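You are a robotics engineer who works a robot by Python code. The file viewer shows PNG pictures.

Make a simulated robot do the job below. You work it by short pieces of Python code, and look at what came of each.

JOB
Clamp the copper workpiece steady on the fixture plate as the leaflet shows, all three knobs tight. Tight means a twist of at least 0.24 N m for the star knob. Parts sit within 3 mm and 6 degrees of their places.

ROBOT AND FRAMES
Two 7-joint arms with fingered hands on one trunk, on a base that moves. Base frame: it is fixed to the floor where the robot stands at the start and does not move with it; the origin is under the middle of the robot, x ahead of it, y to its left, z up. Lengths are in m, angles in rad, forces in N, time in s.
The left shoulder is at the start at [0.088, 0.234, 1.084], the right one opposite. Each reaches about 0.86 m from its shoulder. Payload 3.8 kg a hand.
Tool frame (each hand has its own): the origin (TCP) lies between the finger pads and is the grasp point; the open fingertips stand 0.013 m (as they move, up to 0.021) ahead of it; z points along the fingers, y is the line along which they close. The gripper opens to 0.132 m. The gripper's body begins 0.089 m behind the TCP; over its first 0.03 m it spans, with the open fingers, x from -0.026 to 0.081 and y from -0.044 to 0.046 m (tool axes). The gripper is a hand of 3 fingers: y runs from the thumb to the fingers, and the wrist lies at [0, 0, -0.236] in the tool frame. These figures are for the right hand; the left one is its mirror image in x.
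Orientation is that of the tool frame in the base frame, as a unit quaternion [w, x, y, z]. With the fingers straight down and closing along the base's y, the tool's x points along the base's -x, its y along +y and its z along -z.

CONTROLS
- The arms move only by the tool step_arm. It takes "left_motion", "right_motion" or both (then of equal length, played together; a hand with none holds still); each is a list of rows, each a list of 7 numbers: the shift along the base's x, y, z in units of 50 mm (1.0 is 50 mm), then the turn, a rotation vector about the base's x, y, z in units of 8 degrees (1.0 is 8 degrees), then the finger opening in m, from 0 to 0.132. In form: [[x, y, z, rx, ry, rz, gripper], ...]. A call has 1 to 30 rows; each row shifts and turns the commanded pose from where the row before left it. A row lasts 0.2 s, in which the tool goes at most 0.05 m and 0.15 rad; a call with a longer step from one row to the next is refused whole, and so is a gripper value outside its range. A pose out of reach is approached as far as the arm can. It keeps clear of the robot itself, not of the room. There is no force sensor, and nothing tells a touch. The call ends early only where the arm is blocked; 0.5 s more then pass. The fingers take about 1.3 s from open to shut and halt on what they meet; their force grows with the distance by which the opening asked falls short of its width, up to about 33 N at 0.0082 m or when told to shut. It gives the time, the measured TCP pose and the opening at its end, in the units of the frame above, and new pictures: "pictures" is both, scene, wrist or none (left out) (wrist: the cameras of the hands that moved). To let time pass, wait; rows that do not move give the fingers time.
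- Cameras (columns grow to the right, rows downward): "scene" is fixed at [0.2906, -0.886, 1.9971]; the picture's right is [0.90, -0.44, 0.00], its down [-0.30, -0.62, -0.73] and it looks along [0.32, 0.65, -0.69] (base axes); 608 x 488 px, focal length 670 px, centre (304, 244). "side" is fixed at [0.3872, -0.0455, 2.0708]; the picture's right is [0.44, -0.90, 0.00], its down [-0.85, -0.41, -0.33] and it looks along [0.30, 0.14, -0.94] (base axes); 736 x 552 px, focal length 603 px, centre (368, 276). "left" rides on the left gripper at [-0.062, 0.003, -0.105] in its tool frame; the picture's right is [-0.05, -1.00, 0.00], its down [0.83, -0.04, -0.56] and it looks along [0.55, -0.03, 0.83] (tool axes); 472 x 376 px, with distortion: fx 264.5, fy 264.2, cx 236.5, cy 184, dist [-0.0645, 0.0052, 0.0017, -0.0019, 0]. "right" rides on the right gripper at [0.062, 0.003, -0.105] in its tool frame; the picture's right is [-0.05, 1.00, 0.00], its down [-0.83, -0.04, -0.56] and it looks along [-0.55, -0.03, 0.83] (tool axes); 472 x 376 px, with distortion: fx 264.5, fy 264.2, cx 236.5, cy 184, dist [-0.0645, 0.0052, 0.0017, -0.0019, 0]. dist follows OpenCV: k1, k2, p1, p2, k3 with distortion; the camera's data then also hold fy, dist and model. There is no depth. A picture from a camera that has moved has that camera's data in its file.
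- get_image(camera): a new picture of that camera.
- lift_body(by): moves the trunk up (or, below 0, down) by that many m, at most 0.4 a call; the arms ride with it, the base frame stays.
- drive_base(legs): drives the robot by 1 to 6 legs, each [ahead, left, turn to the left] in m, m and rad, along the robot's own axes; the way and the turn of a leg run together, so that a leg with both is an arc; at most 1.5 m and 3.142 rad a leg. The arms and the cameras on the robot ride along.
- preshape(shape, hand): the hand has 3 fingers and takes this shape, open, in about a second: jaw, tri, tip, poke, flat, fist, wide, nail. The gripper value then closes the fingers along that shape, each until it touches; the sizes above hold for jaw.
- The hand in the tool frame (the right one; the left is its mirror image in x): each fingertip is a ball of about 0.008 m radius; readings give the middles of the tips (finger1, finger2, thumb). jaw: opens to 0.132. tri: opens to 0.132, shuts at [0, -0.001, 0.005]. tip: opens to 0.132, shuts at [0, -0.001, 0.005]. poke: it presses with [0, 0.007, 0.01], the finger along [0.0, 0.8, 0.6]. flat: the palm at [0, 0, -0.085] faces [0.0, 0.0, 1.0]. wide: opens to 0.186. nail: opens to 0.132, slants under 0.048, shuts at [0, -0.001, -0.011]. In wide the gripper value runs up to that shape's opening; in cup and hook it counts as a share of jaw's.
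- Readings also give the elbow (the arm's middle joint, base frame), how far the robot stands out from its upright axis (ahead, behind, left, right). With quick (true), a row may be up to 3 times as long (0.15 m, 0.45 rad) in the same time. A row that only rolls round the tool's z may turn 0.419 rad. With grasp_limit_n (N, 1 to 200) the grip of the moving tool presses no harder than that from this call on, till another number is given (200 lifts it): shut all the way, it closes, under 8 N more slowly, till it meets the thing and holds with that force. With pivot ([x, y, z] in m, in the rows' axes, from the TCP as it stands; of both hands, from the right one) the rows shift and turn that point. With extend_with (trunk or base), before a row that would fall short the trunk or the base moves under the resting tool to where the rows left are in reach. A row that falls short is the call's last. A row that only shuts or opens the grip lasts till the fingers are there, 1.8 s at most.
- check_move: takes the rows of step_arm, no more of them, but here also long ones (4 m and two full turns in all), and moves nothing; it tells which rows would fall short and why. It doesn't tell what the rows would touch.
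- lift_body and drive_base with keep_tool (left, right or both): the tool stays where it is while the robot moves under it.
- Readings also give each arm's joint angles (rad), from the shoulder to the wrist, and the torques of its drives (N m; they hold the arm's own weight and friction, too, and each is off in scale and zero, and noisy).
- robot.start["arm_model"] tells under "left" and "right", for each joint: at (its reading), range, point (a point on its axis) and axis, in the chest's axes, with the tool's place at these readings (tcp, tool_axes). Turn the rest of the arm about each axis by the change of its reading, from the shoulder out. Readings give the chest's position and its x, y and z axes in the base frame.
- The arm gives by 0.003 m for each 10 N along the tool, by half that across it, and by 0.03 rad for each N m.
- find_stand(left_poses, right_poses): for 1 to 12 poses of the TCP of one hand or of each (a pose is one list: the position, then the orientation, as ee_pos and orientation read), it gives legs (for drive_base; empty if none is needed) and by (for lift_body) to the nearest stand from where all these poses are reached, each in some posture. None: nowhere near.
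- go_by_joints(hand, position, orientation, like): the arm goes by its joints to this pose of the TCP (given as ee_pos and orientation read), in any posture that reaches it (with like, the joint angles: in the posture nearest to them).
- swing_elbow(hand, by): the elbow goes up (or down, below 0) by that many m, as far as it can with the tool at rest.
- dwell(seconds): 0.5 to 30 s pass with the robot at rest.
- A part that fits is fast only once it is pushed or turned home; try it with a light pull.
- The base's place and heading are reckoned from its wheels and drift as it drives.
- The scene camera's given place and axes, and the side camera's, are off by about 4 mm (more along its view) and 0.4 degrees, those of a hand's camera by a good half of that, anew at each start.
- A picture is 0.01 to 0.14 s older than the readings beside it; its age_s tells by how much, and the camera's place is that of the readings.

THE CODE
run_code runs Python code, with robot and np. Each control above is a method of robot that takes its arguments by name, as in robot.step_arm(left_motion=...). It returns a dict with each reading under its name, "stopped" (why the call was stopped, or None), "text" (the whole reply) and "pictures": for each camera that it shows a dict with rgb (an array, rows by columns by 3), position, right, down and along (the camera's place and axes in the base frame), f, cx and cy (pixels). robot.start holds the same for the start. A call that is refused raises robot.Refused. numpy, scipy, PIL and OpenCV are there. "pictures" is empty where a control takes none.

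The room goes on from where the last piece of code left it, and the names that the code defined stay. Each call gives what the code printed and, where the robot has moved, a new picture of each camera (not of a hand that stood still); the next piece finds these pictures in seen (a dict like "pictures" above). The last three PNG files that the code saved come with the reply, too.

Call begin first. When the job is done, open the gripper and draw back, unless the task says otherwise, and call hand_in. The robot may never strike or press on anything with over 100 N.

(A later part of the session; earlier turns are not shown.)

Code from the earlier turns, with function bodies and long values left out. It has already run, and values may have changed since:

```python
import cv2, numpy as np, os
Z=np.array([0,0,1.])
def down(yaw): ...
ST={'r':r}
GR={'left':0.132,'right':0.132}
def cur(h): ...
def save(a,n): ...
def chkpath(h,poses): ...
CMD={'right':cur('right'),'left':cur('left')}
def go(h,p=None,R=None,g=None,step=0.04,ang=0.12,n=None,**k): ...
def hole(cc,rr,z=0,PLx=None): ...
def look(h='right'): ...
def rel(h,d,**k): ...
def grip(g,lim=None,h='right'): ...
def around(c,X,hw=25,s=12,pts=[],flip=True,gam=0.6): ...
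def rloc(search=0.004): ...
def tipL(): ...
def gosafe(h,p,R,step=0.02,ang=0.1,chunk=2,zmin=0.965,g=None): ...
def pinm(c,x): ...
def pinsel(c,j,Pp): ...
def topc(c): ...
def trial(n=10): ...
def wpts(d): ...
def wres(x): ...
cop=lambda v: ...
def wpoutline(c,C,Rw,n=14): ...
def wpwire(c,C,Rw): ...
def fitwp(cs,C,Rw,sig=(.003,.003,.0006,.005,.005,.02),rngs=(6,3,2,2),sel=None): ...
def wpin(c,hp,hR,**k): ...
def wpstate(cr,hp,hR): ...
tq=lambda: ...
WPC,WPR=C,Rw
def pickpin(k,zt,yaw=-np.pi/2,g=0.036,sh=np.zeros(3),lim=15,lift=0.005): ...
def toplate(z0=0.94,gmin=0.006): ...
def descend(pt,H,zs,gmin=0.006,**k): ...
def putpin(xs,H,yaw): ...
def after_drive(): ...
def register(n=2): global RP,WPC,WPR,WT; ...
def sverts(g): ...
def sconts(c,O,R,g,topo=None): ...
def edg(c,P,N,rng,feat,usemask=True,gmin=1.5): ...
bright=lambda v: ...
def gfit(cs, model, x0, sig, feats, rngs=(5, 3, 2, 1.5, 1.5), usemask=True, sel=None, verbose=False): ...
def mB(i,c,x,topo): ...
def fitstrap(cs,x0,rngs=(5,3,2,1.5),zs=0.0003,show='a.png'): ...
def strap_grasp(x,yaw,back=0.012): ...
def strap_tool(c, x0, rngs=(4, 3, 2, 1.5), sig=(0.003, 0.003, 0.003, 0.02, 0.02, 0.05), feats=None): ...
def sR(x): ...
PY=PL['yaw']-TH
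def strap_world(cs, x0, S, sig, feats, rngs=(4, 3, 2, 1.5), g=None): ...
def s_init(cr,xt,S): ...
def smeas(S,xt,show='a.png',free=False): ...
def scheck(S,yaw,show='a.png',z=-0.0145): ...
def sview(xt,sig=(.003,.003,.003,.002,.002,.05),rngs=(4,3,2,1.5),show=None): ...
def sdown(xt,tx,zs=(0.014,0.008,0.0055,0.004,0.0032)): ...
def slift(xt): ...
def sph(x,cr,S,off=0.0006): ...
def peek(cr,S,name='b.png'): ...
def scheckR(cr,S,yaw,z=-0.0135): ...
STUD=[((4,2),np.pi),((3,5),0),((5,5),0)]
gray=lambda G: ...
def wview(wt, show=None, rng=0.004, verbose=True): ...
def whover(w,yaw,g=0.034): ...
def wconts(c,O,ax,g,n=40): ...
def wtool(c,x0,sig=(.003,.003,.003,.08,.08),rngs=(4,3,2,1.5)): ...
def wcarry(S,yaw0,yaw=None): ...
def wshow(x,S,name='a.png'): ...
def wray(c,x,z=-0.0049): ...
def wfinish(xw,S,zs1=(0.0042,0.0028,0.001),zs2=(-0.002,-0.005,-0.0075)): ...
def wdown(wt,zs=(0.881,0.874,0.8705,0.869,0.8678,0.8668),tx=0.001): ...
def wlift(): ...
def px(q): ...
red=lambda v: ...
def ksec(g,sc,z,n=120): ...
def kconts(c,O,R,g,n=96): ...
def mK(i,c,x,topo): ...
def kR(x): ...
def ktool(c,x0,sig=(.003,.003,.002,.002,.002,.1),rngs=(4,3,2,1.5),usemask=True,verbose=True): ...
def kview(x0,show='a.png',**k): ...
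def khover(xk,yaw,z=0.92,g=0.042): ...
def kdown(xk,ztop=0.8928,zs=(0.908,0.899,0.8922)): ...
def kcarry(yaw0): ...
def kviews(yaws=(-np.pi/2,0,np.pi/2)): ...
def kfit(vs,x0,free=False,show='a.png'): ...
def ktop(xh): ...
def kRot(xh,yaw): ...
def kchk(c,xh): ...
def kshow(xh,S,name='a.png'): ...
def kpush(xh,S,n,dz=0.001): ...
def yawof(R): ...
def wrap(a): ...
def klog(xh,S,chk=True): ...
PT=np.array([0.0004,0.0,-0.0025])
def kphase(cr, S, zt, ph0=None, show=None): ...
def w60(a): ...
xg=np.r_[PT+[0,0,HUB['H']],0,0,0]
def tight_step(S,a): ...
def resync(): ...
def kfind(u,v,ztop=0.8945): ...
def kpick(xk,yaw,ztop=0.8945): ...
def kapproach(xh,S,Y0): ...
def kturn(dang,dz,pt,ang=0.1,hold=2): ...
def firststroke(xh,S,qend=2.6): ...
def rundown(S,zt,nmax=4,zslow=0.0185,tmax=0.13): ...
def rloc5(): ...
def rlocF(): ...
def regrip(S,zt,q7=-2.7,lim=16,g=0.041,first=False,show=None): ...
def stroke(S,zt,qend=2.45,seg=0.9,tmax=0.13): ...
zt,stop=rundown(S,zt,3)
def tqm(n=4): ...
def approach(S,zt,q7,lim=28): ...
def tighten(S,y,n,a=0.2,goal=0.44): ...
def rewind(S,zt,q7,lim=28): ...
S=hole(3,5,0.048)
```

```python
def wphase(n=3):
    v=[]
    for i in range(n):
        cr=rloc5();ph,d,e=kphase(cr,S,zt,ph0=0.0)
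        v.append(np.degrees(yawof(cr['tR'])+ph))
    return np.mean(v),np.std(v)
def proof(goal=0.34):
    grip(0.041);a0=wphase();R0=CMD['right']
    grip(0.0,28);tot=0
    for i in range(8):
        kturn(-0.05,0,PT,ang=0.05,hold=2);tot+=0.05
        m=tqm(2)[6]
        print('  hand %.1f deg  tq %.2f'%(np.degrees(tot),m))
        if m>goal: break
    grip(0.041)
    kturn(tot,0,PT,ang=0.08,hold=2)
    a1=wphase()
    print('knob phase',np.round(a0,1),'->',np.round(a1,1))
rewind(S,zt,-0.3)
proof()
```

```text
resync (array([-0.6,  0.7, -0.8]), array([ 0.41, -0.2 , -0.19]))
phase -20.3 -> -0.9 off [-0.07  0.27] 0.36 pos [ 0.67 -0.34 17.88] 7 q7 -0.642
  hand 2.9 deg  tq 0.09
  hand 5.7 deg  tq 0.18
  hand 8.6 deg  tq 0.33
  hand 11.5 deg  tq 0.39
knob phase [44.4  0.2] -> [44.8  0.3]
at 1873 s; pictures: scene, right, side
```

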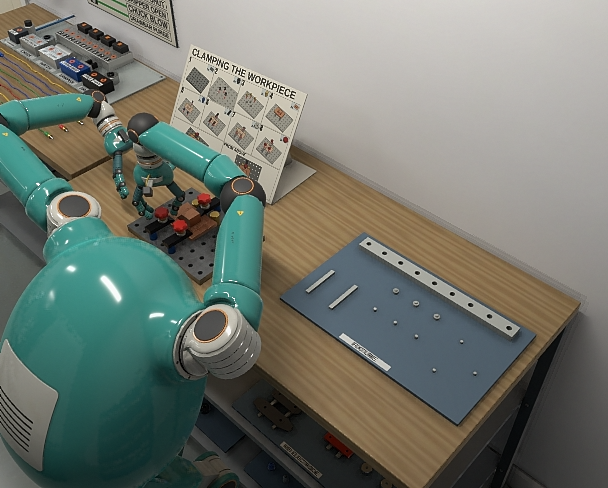

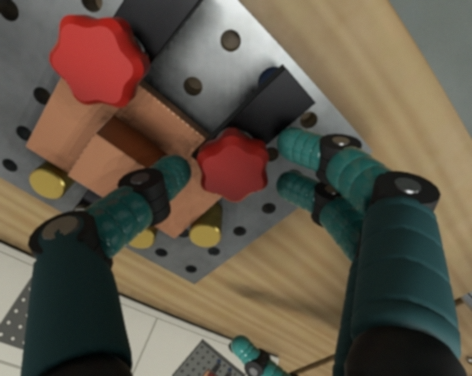

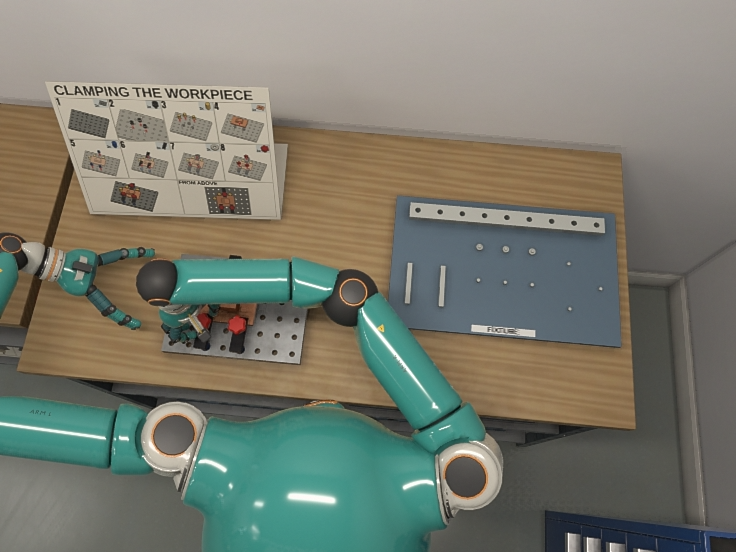

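```python
resync();rel('right',0.05*Z,step=0.008)
S=hole(5,5,0.048)
approach(S,zt,-0.2)
proof()
resync();rel('right',0.05*Z,step=0.008)
S=hole(4,2,0.048)
approach(S,zt,-0.2)
proof()
```

```text
resync (array([0.1, 0.4, 0.4]), array([-0.24, -0.52,  0.07]))
above [ 0.04  0.01 29.85] 18
phase 21.611575914516184 [-0.6831 -0.0262] 0.3060638579895739 [ 0.17  0.81 24.  ] 13
phase -0.4 off [-0.65  0.38] 0.31 pos [ 0.34  0.09 17.74] 16 q7 0.182
  hand 2.9 deg  tq 0.06
  hand 5.7 deg  tq 0.15
  hand 8.6 deg  tq 0.28
  hand 11.5 deg  tq 0.35
knob phase [4.4 0.4] -> [6.2 0.1]
resync (array([ 0.5,  0.2, -1.1]), array([0.39, 0.29, 0.2 ]))
above [ 0.2  -0.17 29.65] 11
phase 7.652664022847083 [-0.3947 -0.1399] 0.346812647869841 [ 0.02 -0.2  23.79] 11
phase -0.2 off [-0.48  0.17] 0.35 pos [ 0.78 -0.02 17.64] 12 q7 -0.063
  hand 2.9 deg  tq 0.07
  hand 5.7 deg  tq 0.16
  hand 8.6 deg  tq 0.28
  hand 11.5 deg  tq 0.37
knob phase [-5.7  0.2] -> [-5.3  0.1]
at 1923 s; pictures: scene, right, side, a.png, b.png
```

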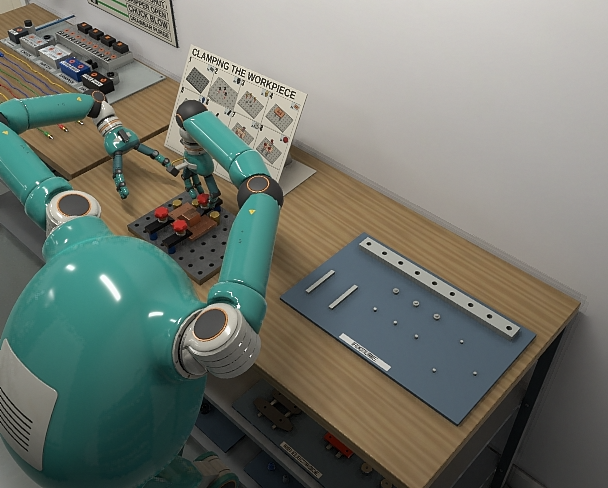

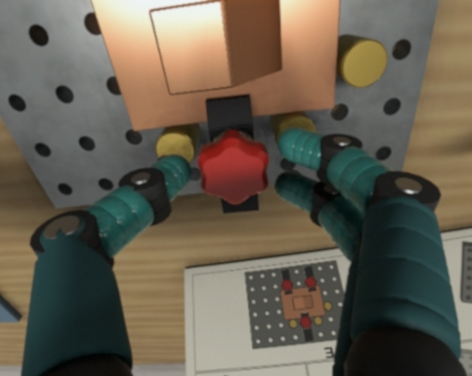

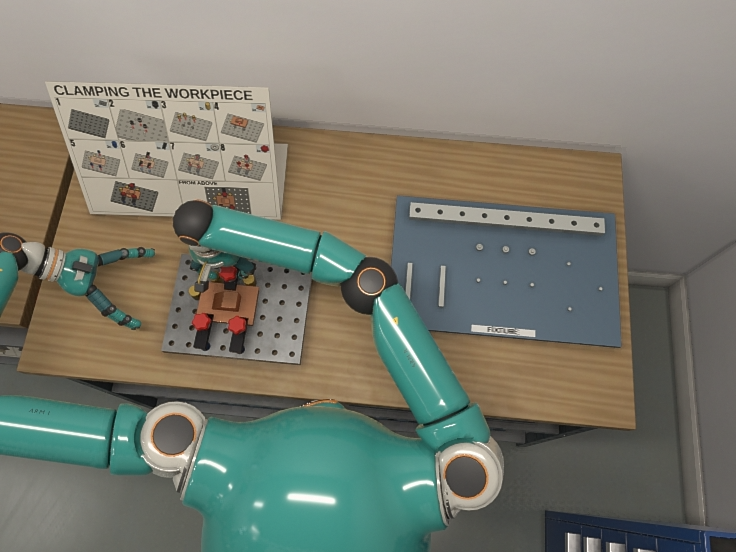

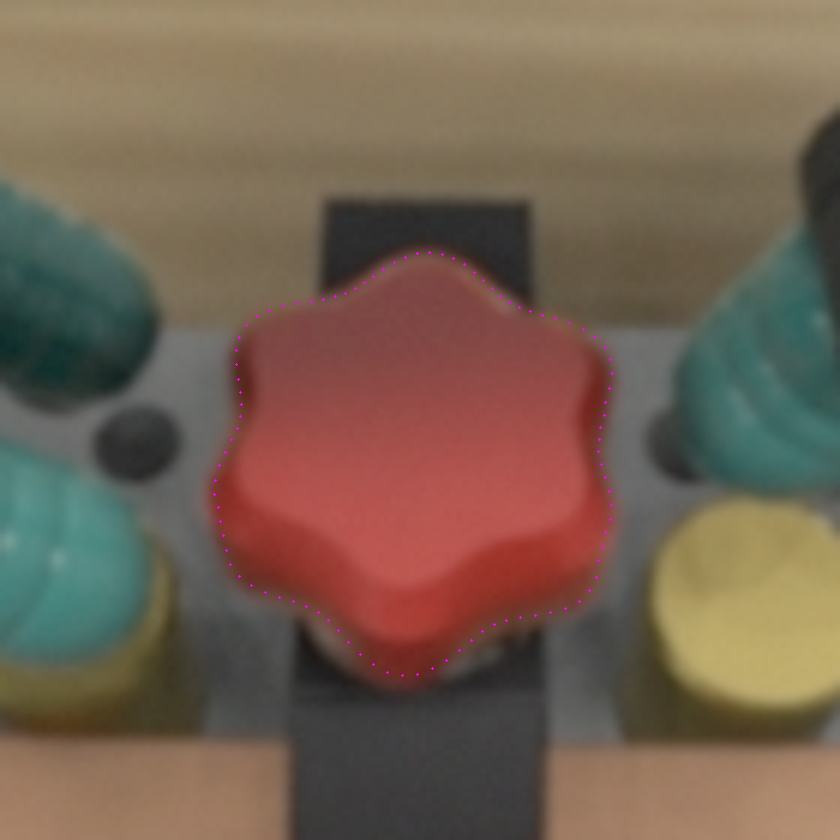

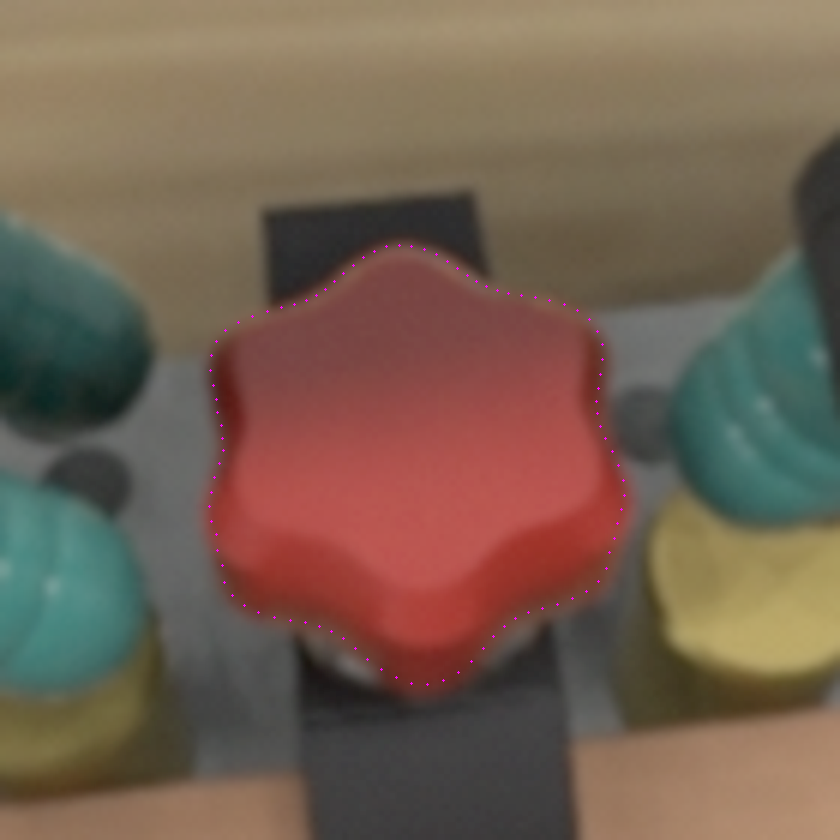

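```python
def wphase(n=3):
    v=[]
    for i in range(n):
        cr=rloc5();ph,d,e=kphase(cr,S,zt,ph0=0.0)
        v.append(np.degrees(yawof(cr['tR'])-ph))
    return np.mean(v),np.std(v)
resync();rel('right',0.05*Z,step=0.008)
S=hole(5,5,0.048)
approach(S,zt,-0.7)
print(wphase())
grip(0.0,28)
m=tighten(S,0,7,a=0.1,goal=0.52)
```

```text
resync (array([-1.2,  0.4,  0.4]), array([-0.14, -0.09,  0.04]))
above [-0.19  0.5  29.65] 18
phase -8.585782106399204 [ 0.3067 -0.08  ] 0.42253975382918335 [-0.64  0.28 24.34] 15
phase -0.5 off [-0.24  0.2 ] 0.45 pos [-0.18  1.28 17.56] 10 q7 -0.845
(np.float64(65.32410311617133), np.float64(0.15891298463953088))
q7 -0.75 hub [ 0.    0.74 -8.06] 13 cmd z -7.31 err [ 1.4 -0.6 -0.8] lag 0.28/0.32 shift [ 0.7 -0.9 -6.2] g 0.0272 tq [19.5   6.79  0.1   0.04  0.11]
   mean tq7 0.173
strap [ -0.39   0.51 -13.69] [ 0.   -0.01 -2.03] 0.18 76 13
q7 -0.65 hub [-0.37  0.54 -8.44] 15 cmd z -7.31 err [ 1.  -0.3 -0.9] lag 0.67/0.59 shift [  0.2  -0.9 -10.2] g 0.0272 tq [19.39  6.76  0.48 -0.13  0.32]
   mean tq7 0.347
strap [ -0.36   0.45 -13.68] [ 0.01 -0.01 -1.96] 0.13 83 15
q7 -0.56 hub [-0.96 -0.06 -8.36] 14 cmd z -7.31 err [ 0.5 -0.6 -0.6] lag 0.86/0.81 shift [ -1.1  -1.  -15.3] g 0.0272 tq [19.9   7.14 -0.25 -0.2   0.5 ]
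   mean tq7 0.508
strap [ -0.29   0.4  -13.43] [-0.    0.   -1.57] 0.14 86 14
q7 -0.47 hub [-1.33 -0.61 -8.43] 14 cmd z -7.31 err [-0.8 -2.4 -1.4] lag 1.73/1.68 shift [ -2.1  -0.2 -18. ] g 0.0271 tq [20.51  7.48 -0.85  0.22  0.63]
   mean tq7 0.645
strap [ -0.29   0.38 -13.56] [ 0.    0.   -1.67] 0.11 85 14
at 1950 s; pictures: scene, right, side, a.png, b.png
```

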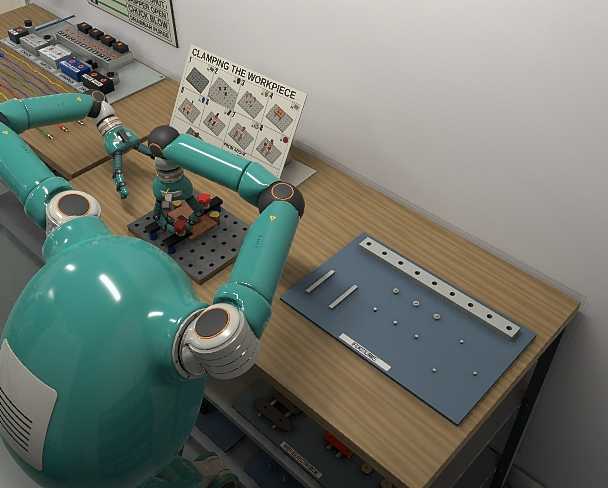

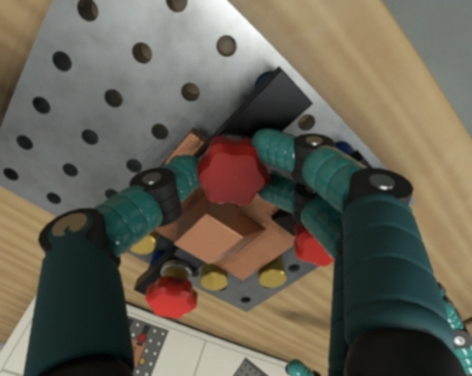

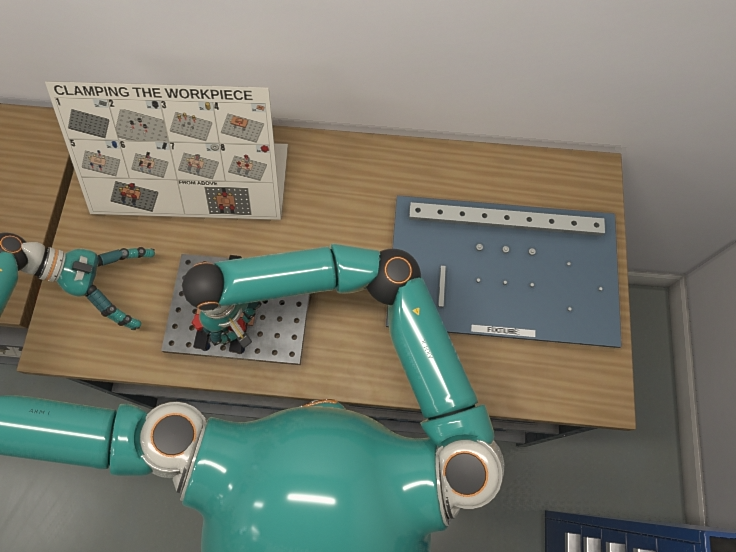

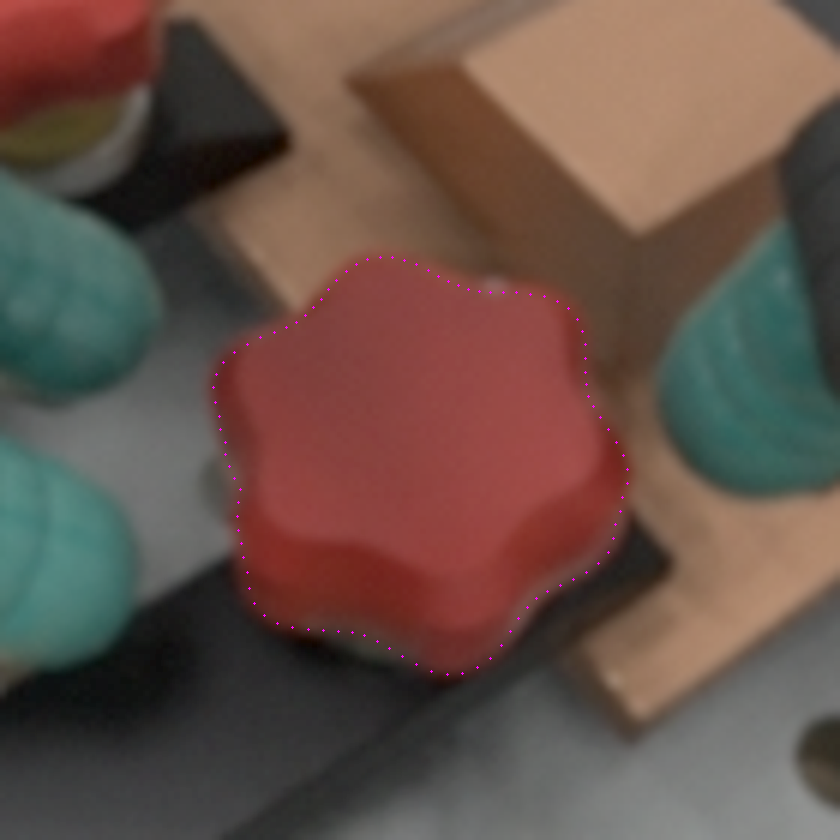

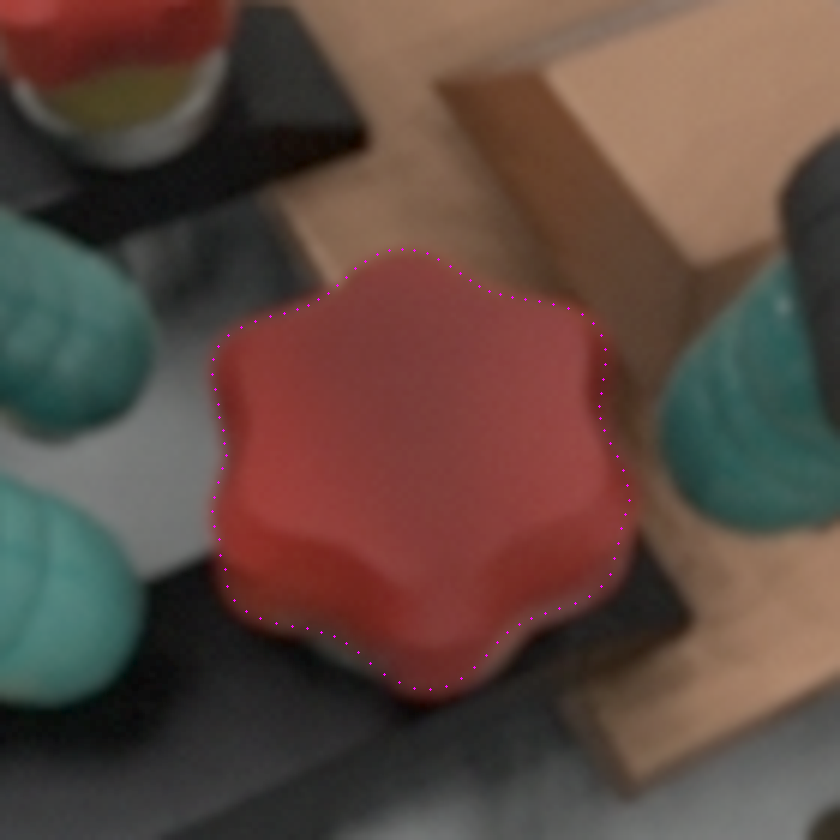

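```python
grip(0.041)
kturn(0.36,0,PT,ang=0.08,hold=2)
print('phase after',wphase())
resync();rel('right',0.06*Z,step=0.008)
go('right',hole(4.3,4.6,0.14),down(PY),step=0.02)
grip(0.12)
cr=rloc();print(len(cr['det']),cr['e'])
res=[scheckR(cr,hole(*k,0.048),y) for k,y in STUD]
w=fitwp([cr],WPC,WPR,rngs=(3,2,2))
print(w if not isinstance(w,tuple) else [np.shape(a) for a in w])
cl=look('left')
save(around(cr,hole(4,3.7,0.03),150,4,np.vstack([r[1] for r in res]),gam=0.7),'a.png')
save(around(cl,hole(4,3.7,0.03),150,4,[],gam=0.7),'b.png')
```

```text
phase after (np.float64(65.44993553176498), np.float64(0.19271113909872672))
resync (array([ 0.9, -0.6, -0.2]), array([ 0.15, -0.07, -0.2 ]))
30 0.0684489227247847
strap [  0.22  -0.59 -13.47] [ -0.     0.   178.84] 0.3 36 30
strap [  0.86   0.76 -13.67] [ 0.02 -0.   -1.89] 0.18 83 30
strap [ -0.13   0.15 -13.69] [-0.03 -0.01 -1.77] 0.14 81 30
 wp shift [-0.57 -0.04  0.07] [ 0.01 -0.11 -0.63] 0.28 45
[(3,), ()]
at 1959 s; pictures: scene, right, side, a.png, b.png
```

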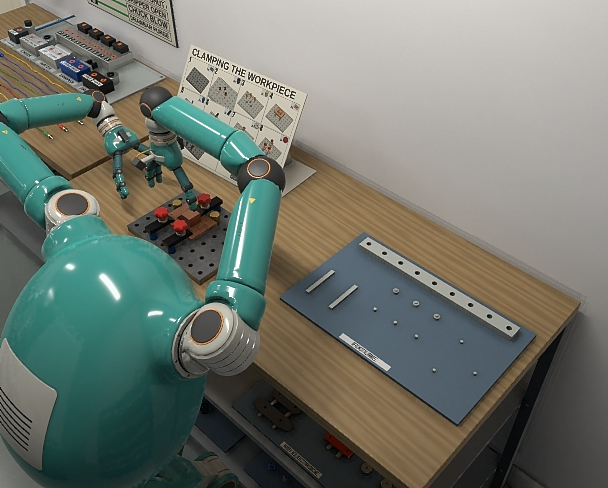

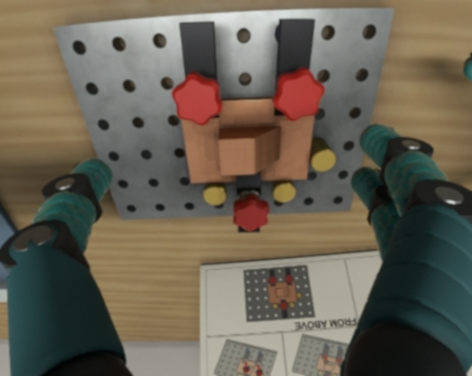

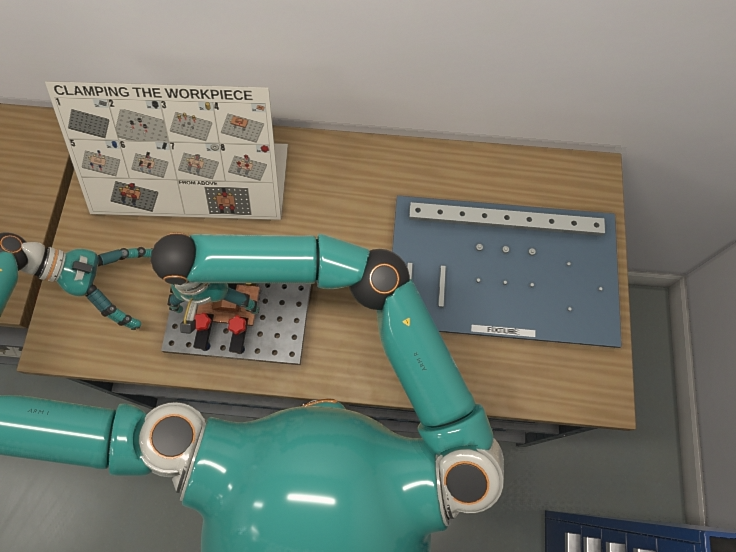

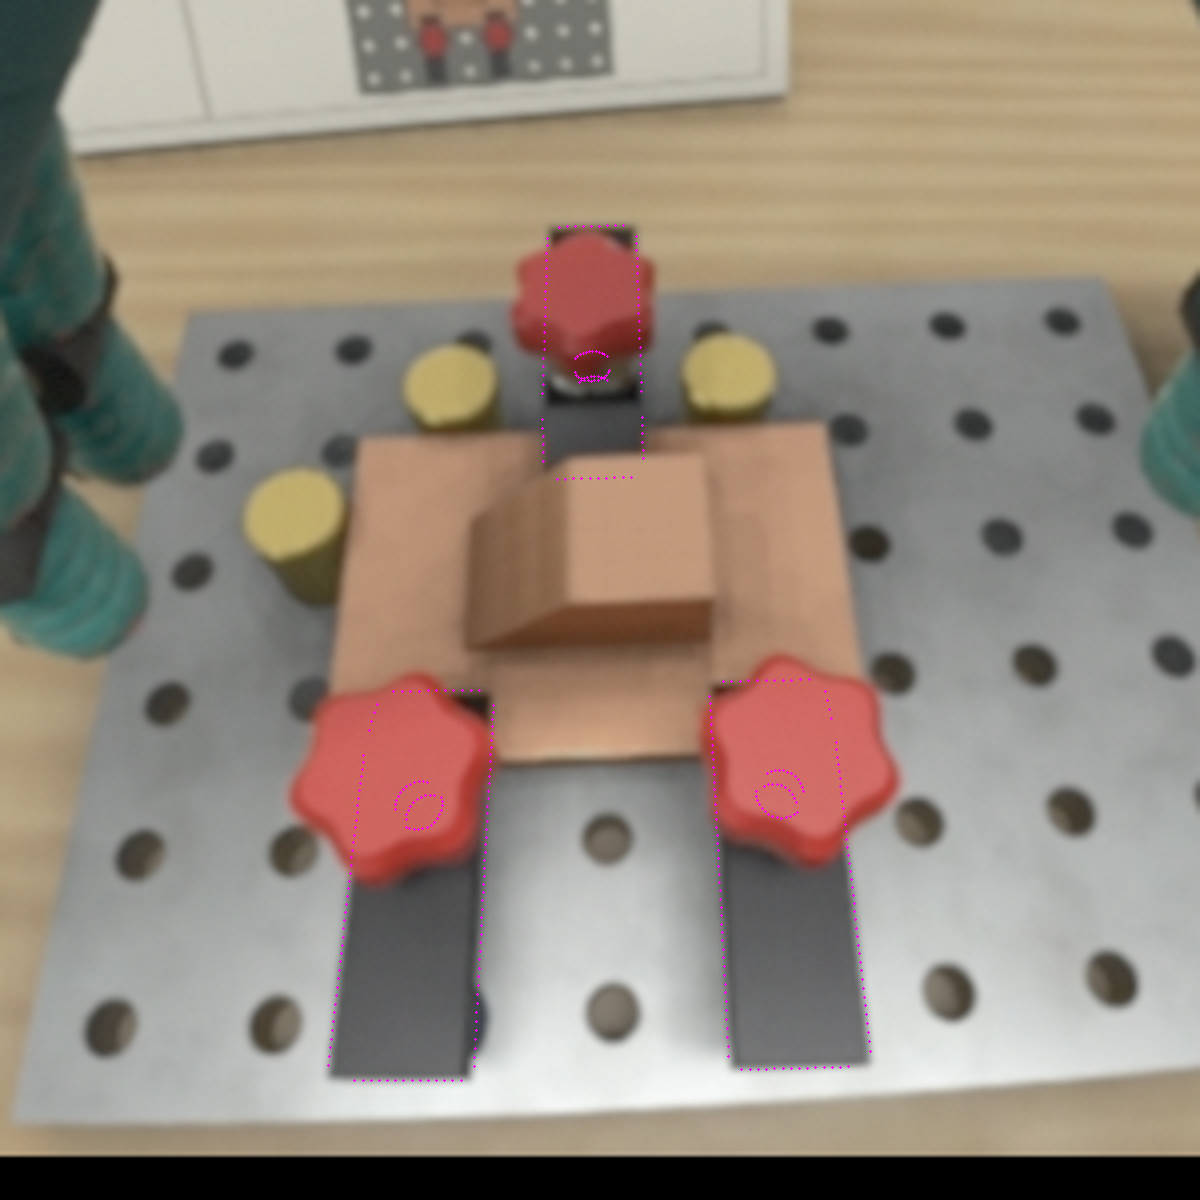

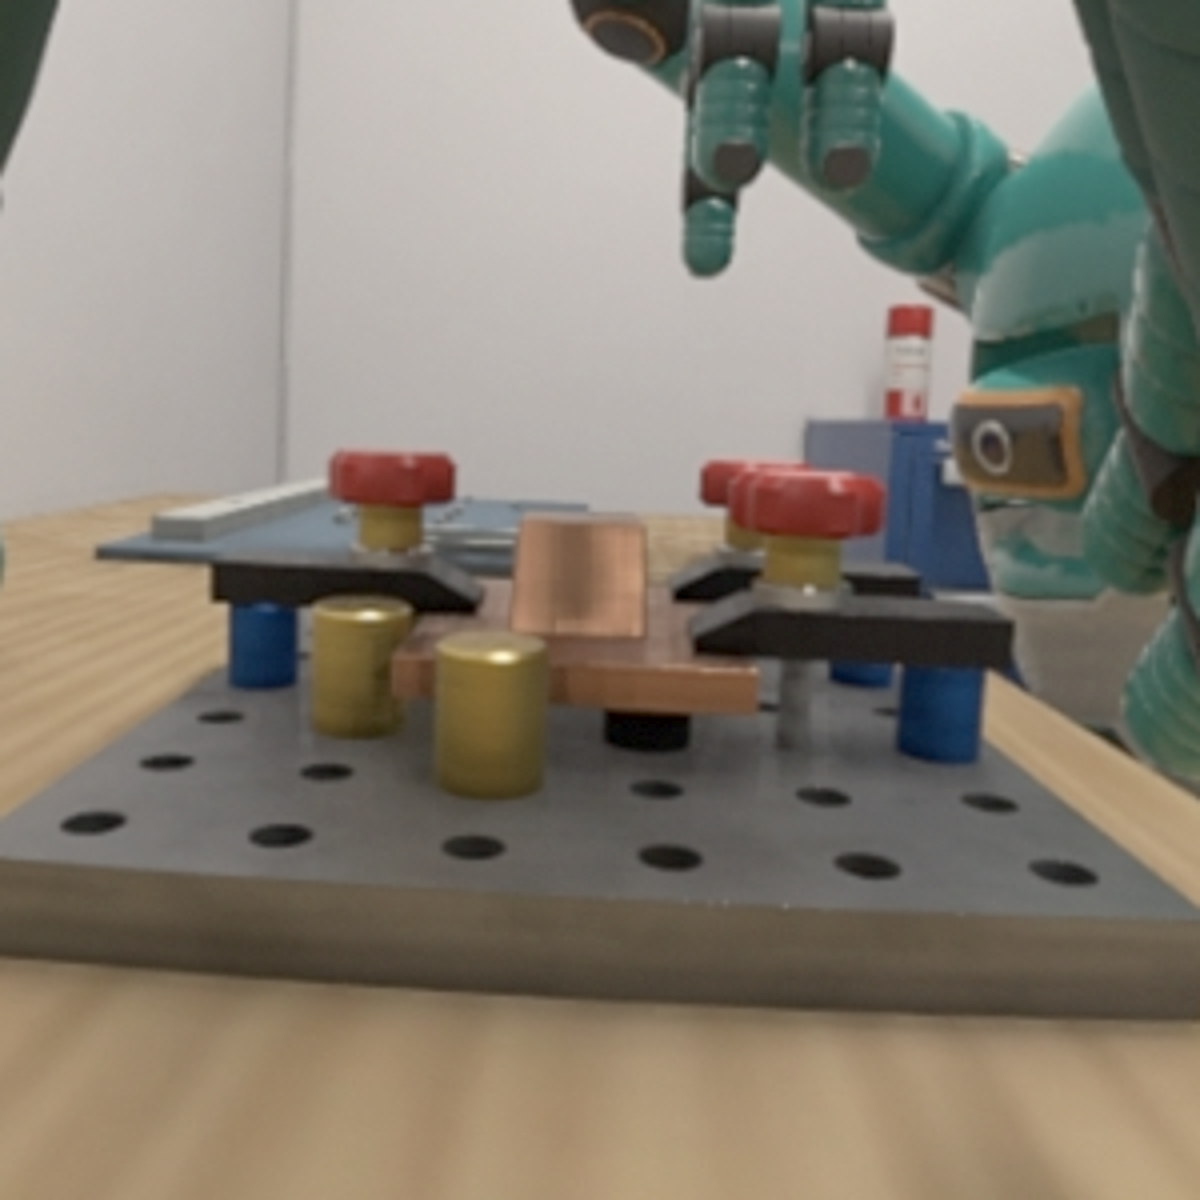

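```python
im=np.array(cr['rgb'])[::-1,::-1]
a=cv2.resize(im[30:130,140:250],None,fx=8,fy=8,interpolation=cv2.INTER_CUBIC)
b=cv2.resize(im[130:376,70:430],None,fx=800/246,fy=800/246,interpolation=cv2.INTER_CUBIC)
save(np.hstack([a[:800],b[:800]]),'a.png')
for h in ('left','right'):
    p,R=cur(h);print(h,p,R.as_matrix().round(2),CMD[h][0],GR[h])
print({k:v for k,v in ST['r'].items() if 'elbow' in k})
```

```text
left [0.5311 0.5217 0.9373] [[ 0.22 -0.94  0.27]
 [-0.58 -0.35 -0.73]
 [ 0.78  0.   -0.62]] [0.5312 0.5233 0.9383] 0.132
right [0.5524 0.3407 1.0178] [[-0.94 -0.35 -0.  ]
 [-0.35  0.94 -0.  ]
 [ 0.    0.   -1.  ]] [0.553  0.3407 1.0175] 0.12
{'left_elbow': [0.2072, 0.5567, 1.1655], 'right_elbow': [0.6672, 0.0719, 1.199]}
at 1959 s; pictures: none, as the robot has not moved
```

```python
pl,Rl=CMD['left'];pr,Rr=CMD['right']
print(chkpath('left',[(pl+0.15*Z,Rl),(pl+np.array([-0.05,0.03,0.20]),Rl)]))
print(chkpath('right',[(pr+0.08*Z,Rr),(np.array([0.50,0.05,1.12]),Rr)]))
go('right',pr+0.07*Z,step=0.02,g=0.132)
gosafe('right',np.array([0.50,0.05,1.11]),Rr,step=0.03,chunk=4)
gosafe('left',pl+0.15*Z,Rl,step=0.02,chunk=4)
gosafe('left',pl+np.array([-0.05,0.03,0.19]),Rl,step=0.02,chunk=4)
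robot.dwell(seconds=2)
s=robot.get_image(camera='side')['pictures']['side']['rgb']
save(cv2.resize(np.array(s)[170:380,130:350],None,fx=5,fy=5,interpolation=cv2.INTER_CUBIC),'b.png')
print(cur('left')[0],cur('right')[0])
```

```text
every row is in reach
every row is in reach
right elbow [1.2487, 1.2599, 1.2728]
left elbow [1.1684, 1.1733]
left elbow [1.1734]
[0.4814 0.553  1.1273] [0.5    0.0503 1.111 ]
at 1969 s; pictures: scene, right, left, side, b.png
```

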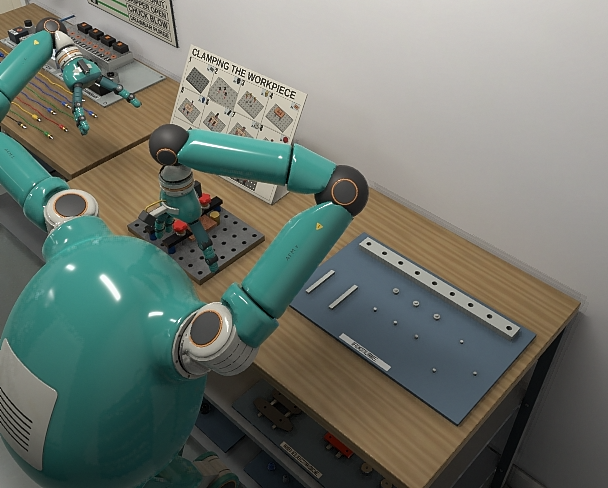

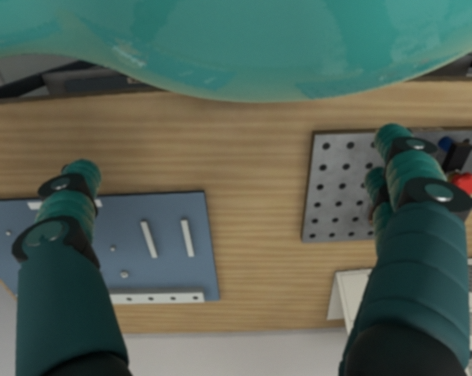

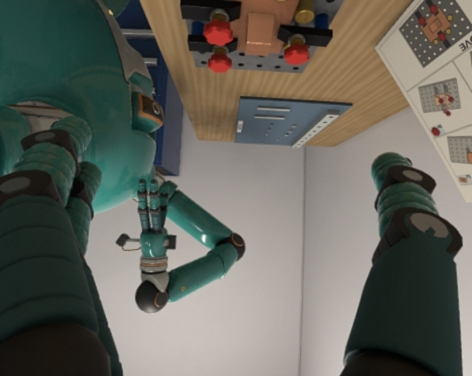

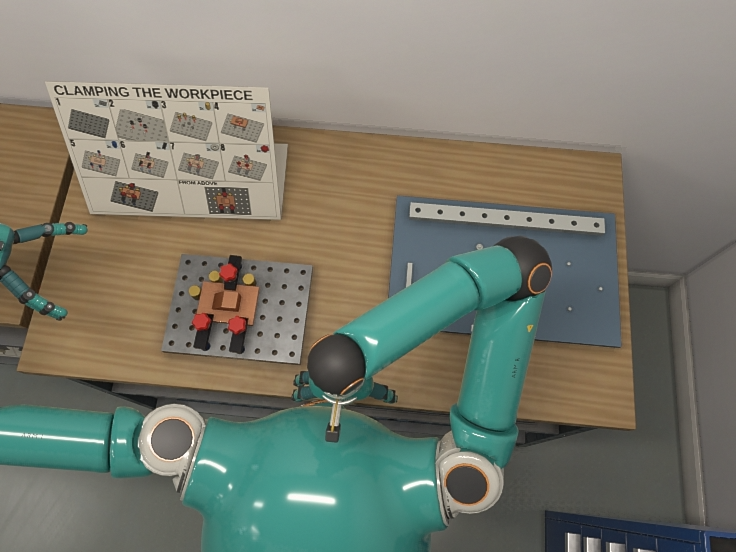

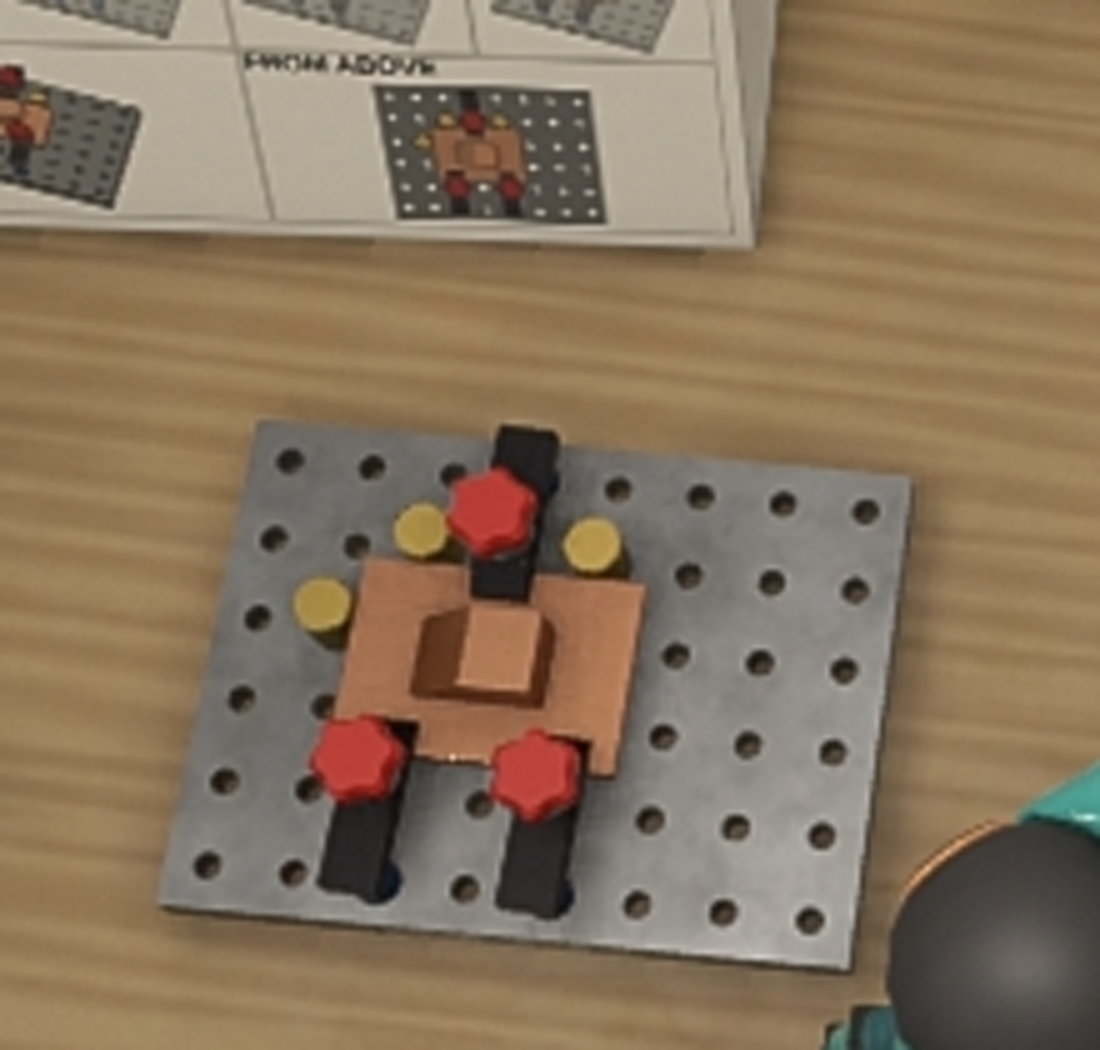

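Request:
hand_in()

```text
Handed in.
```

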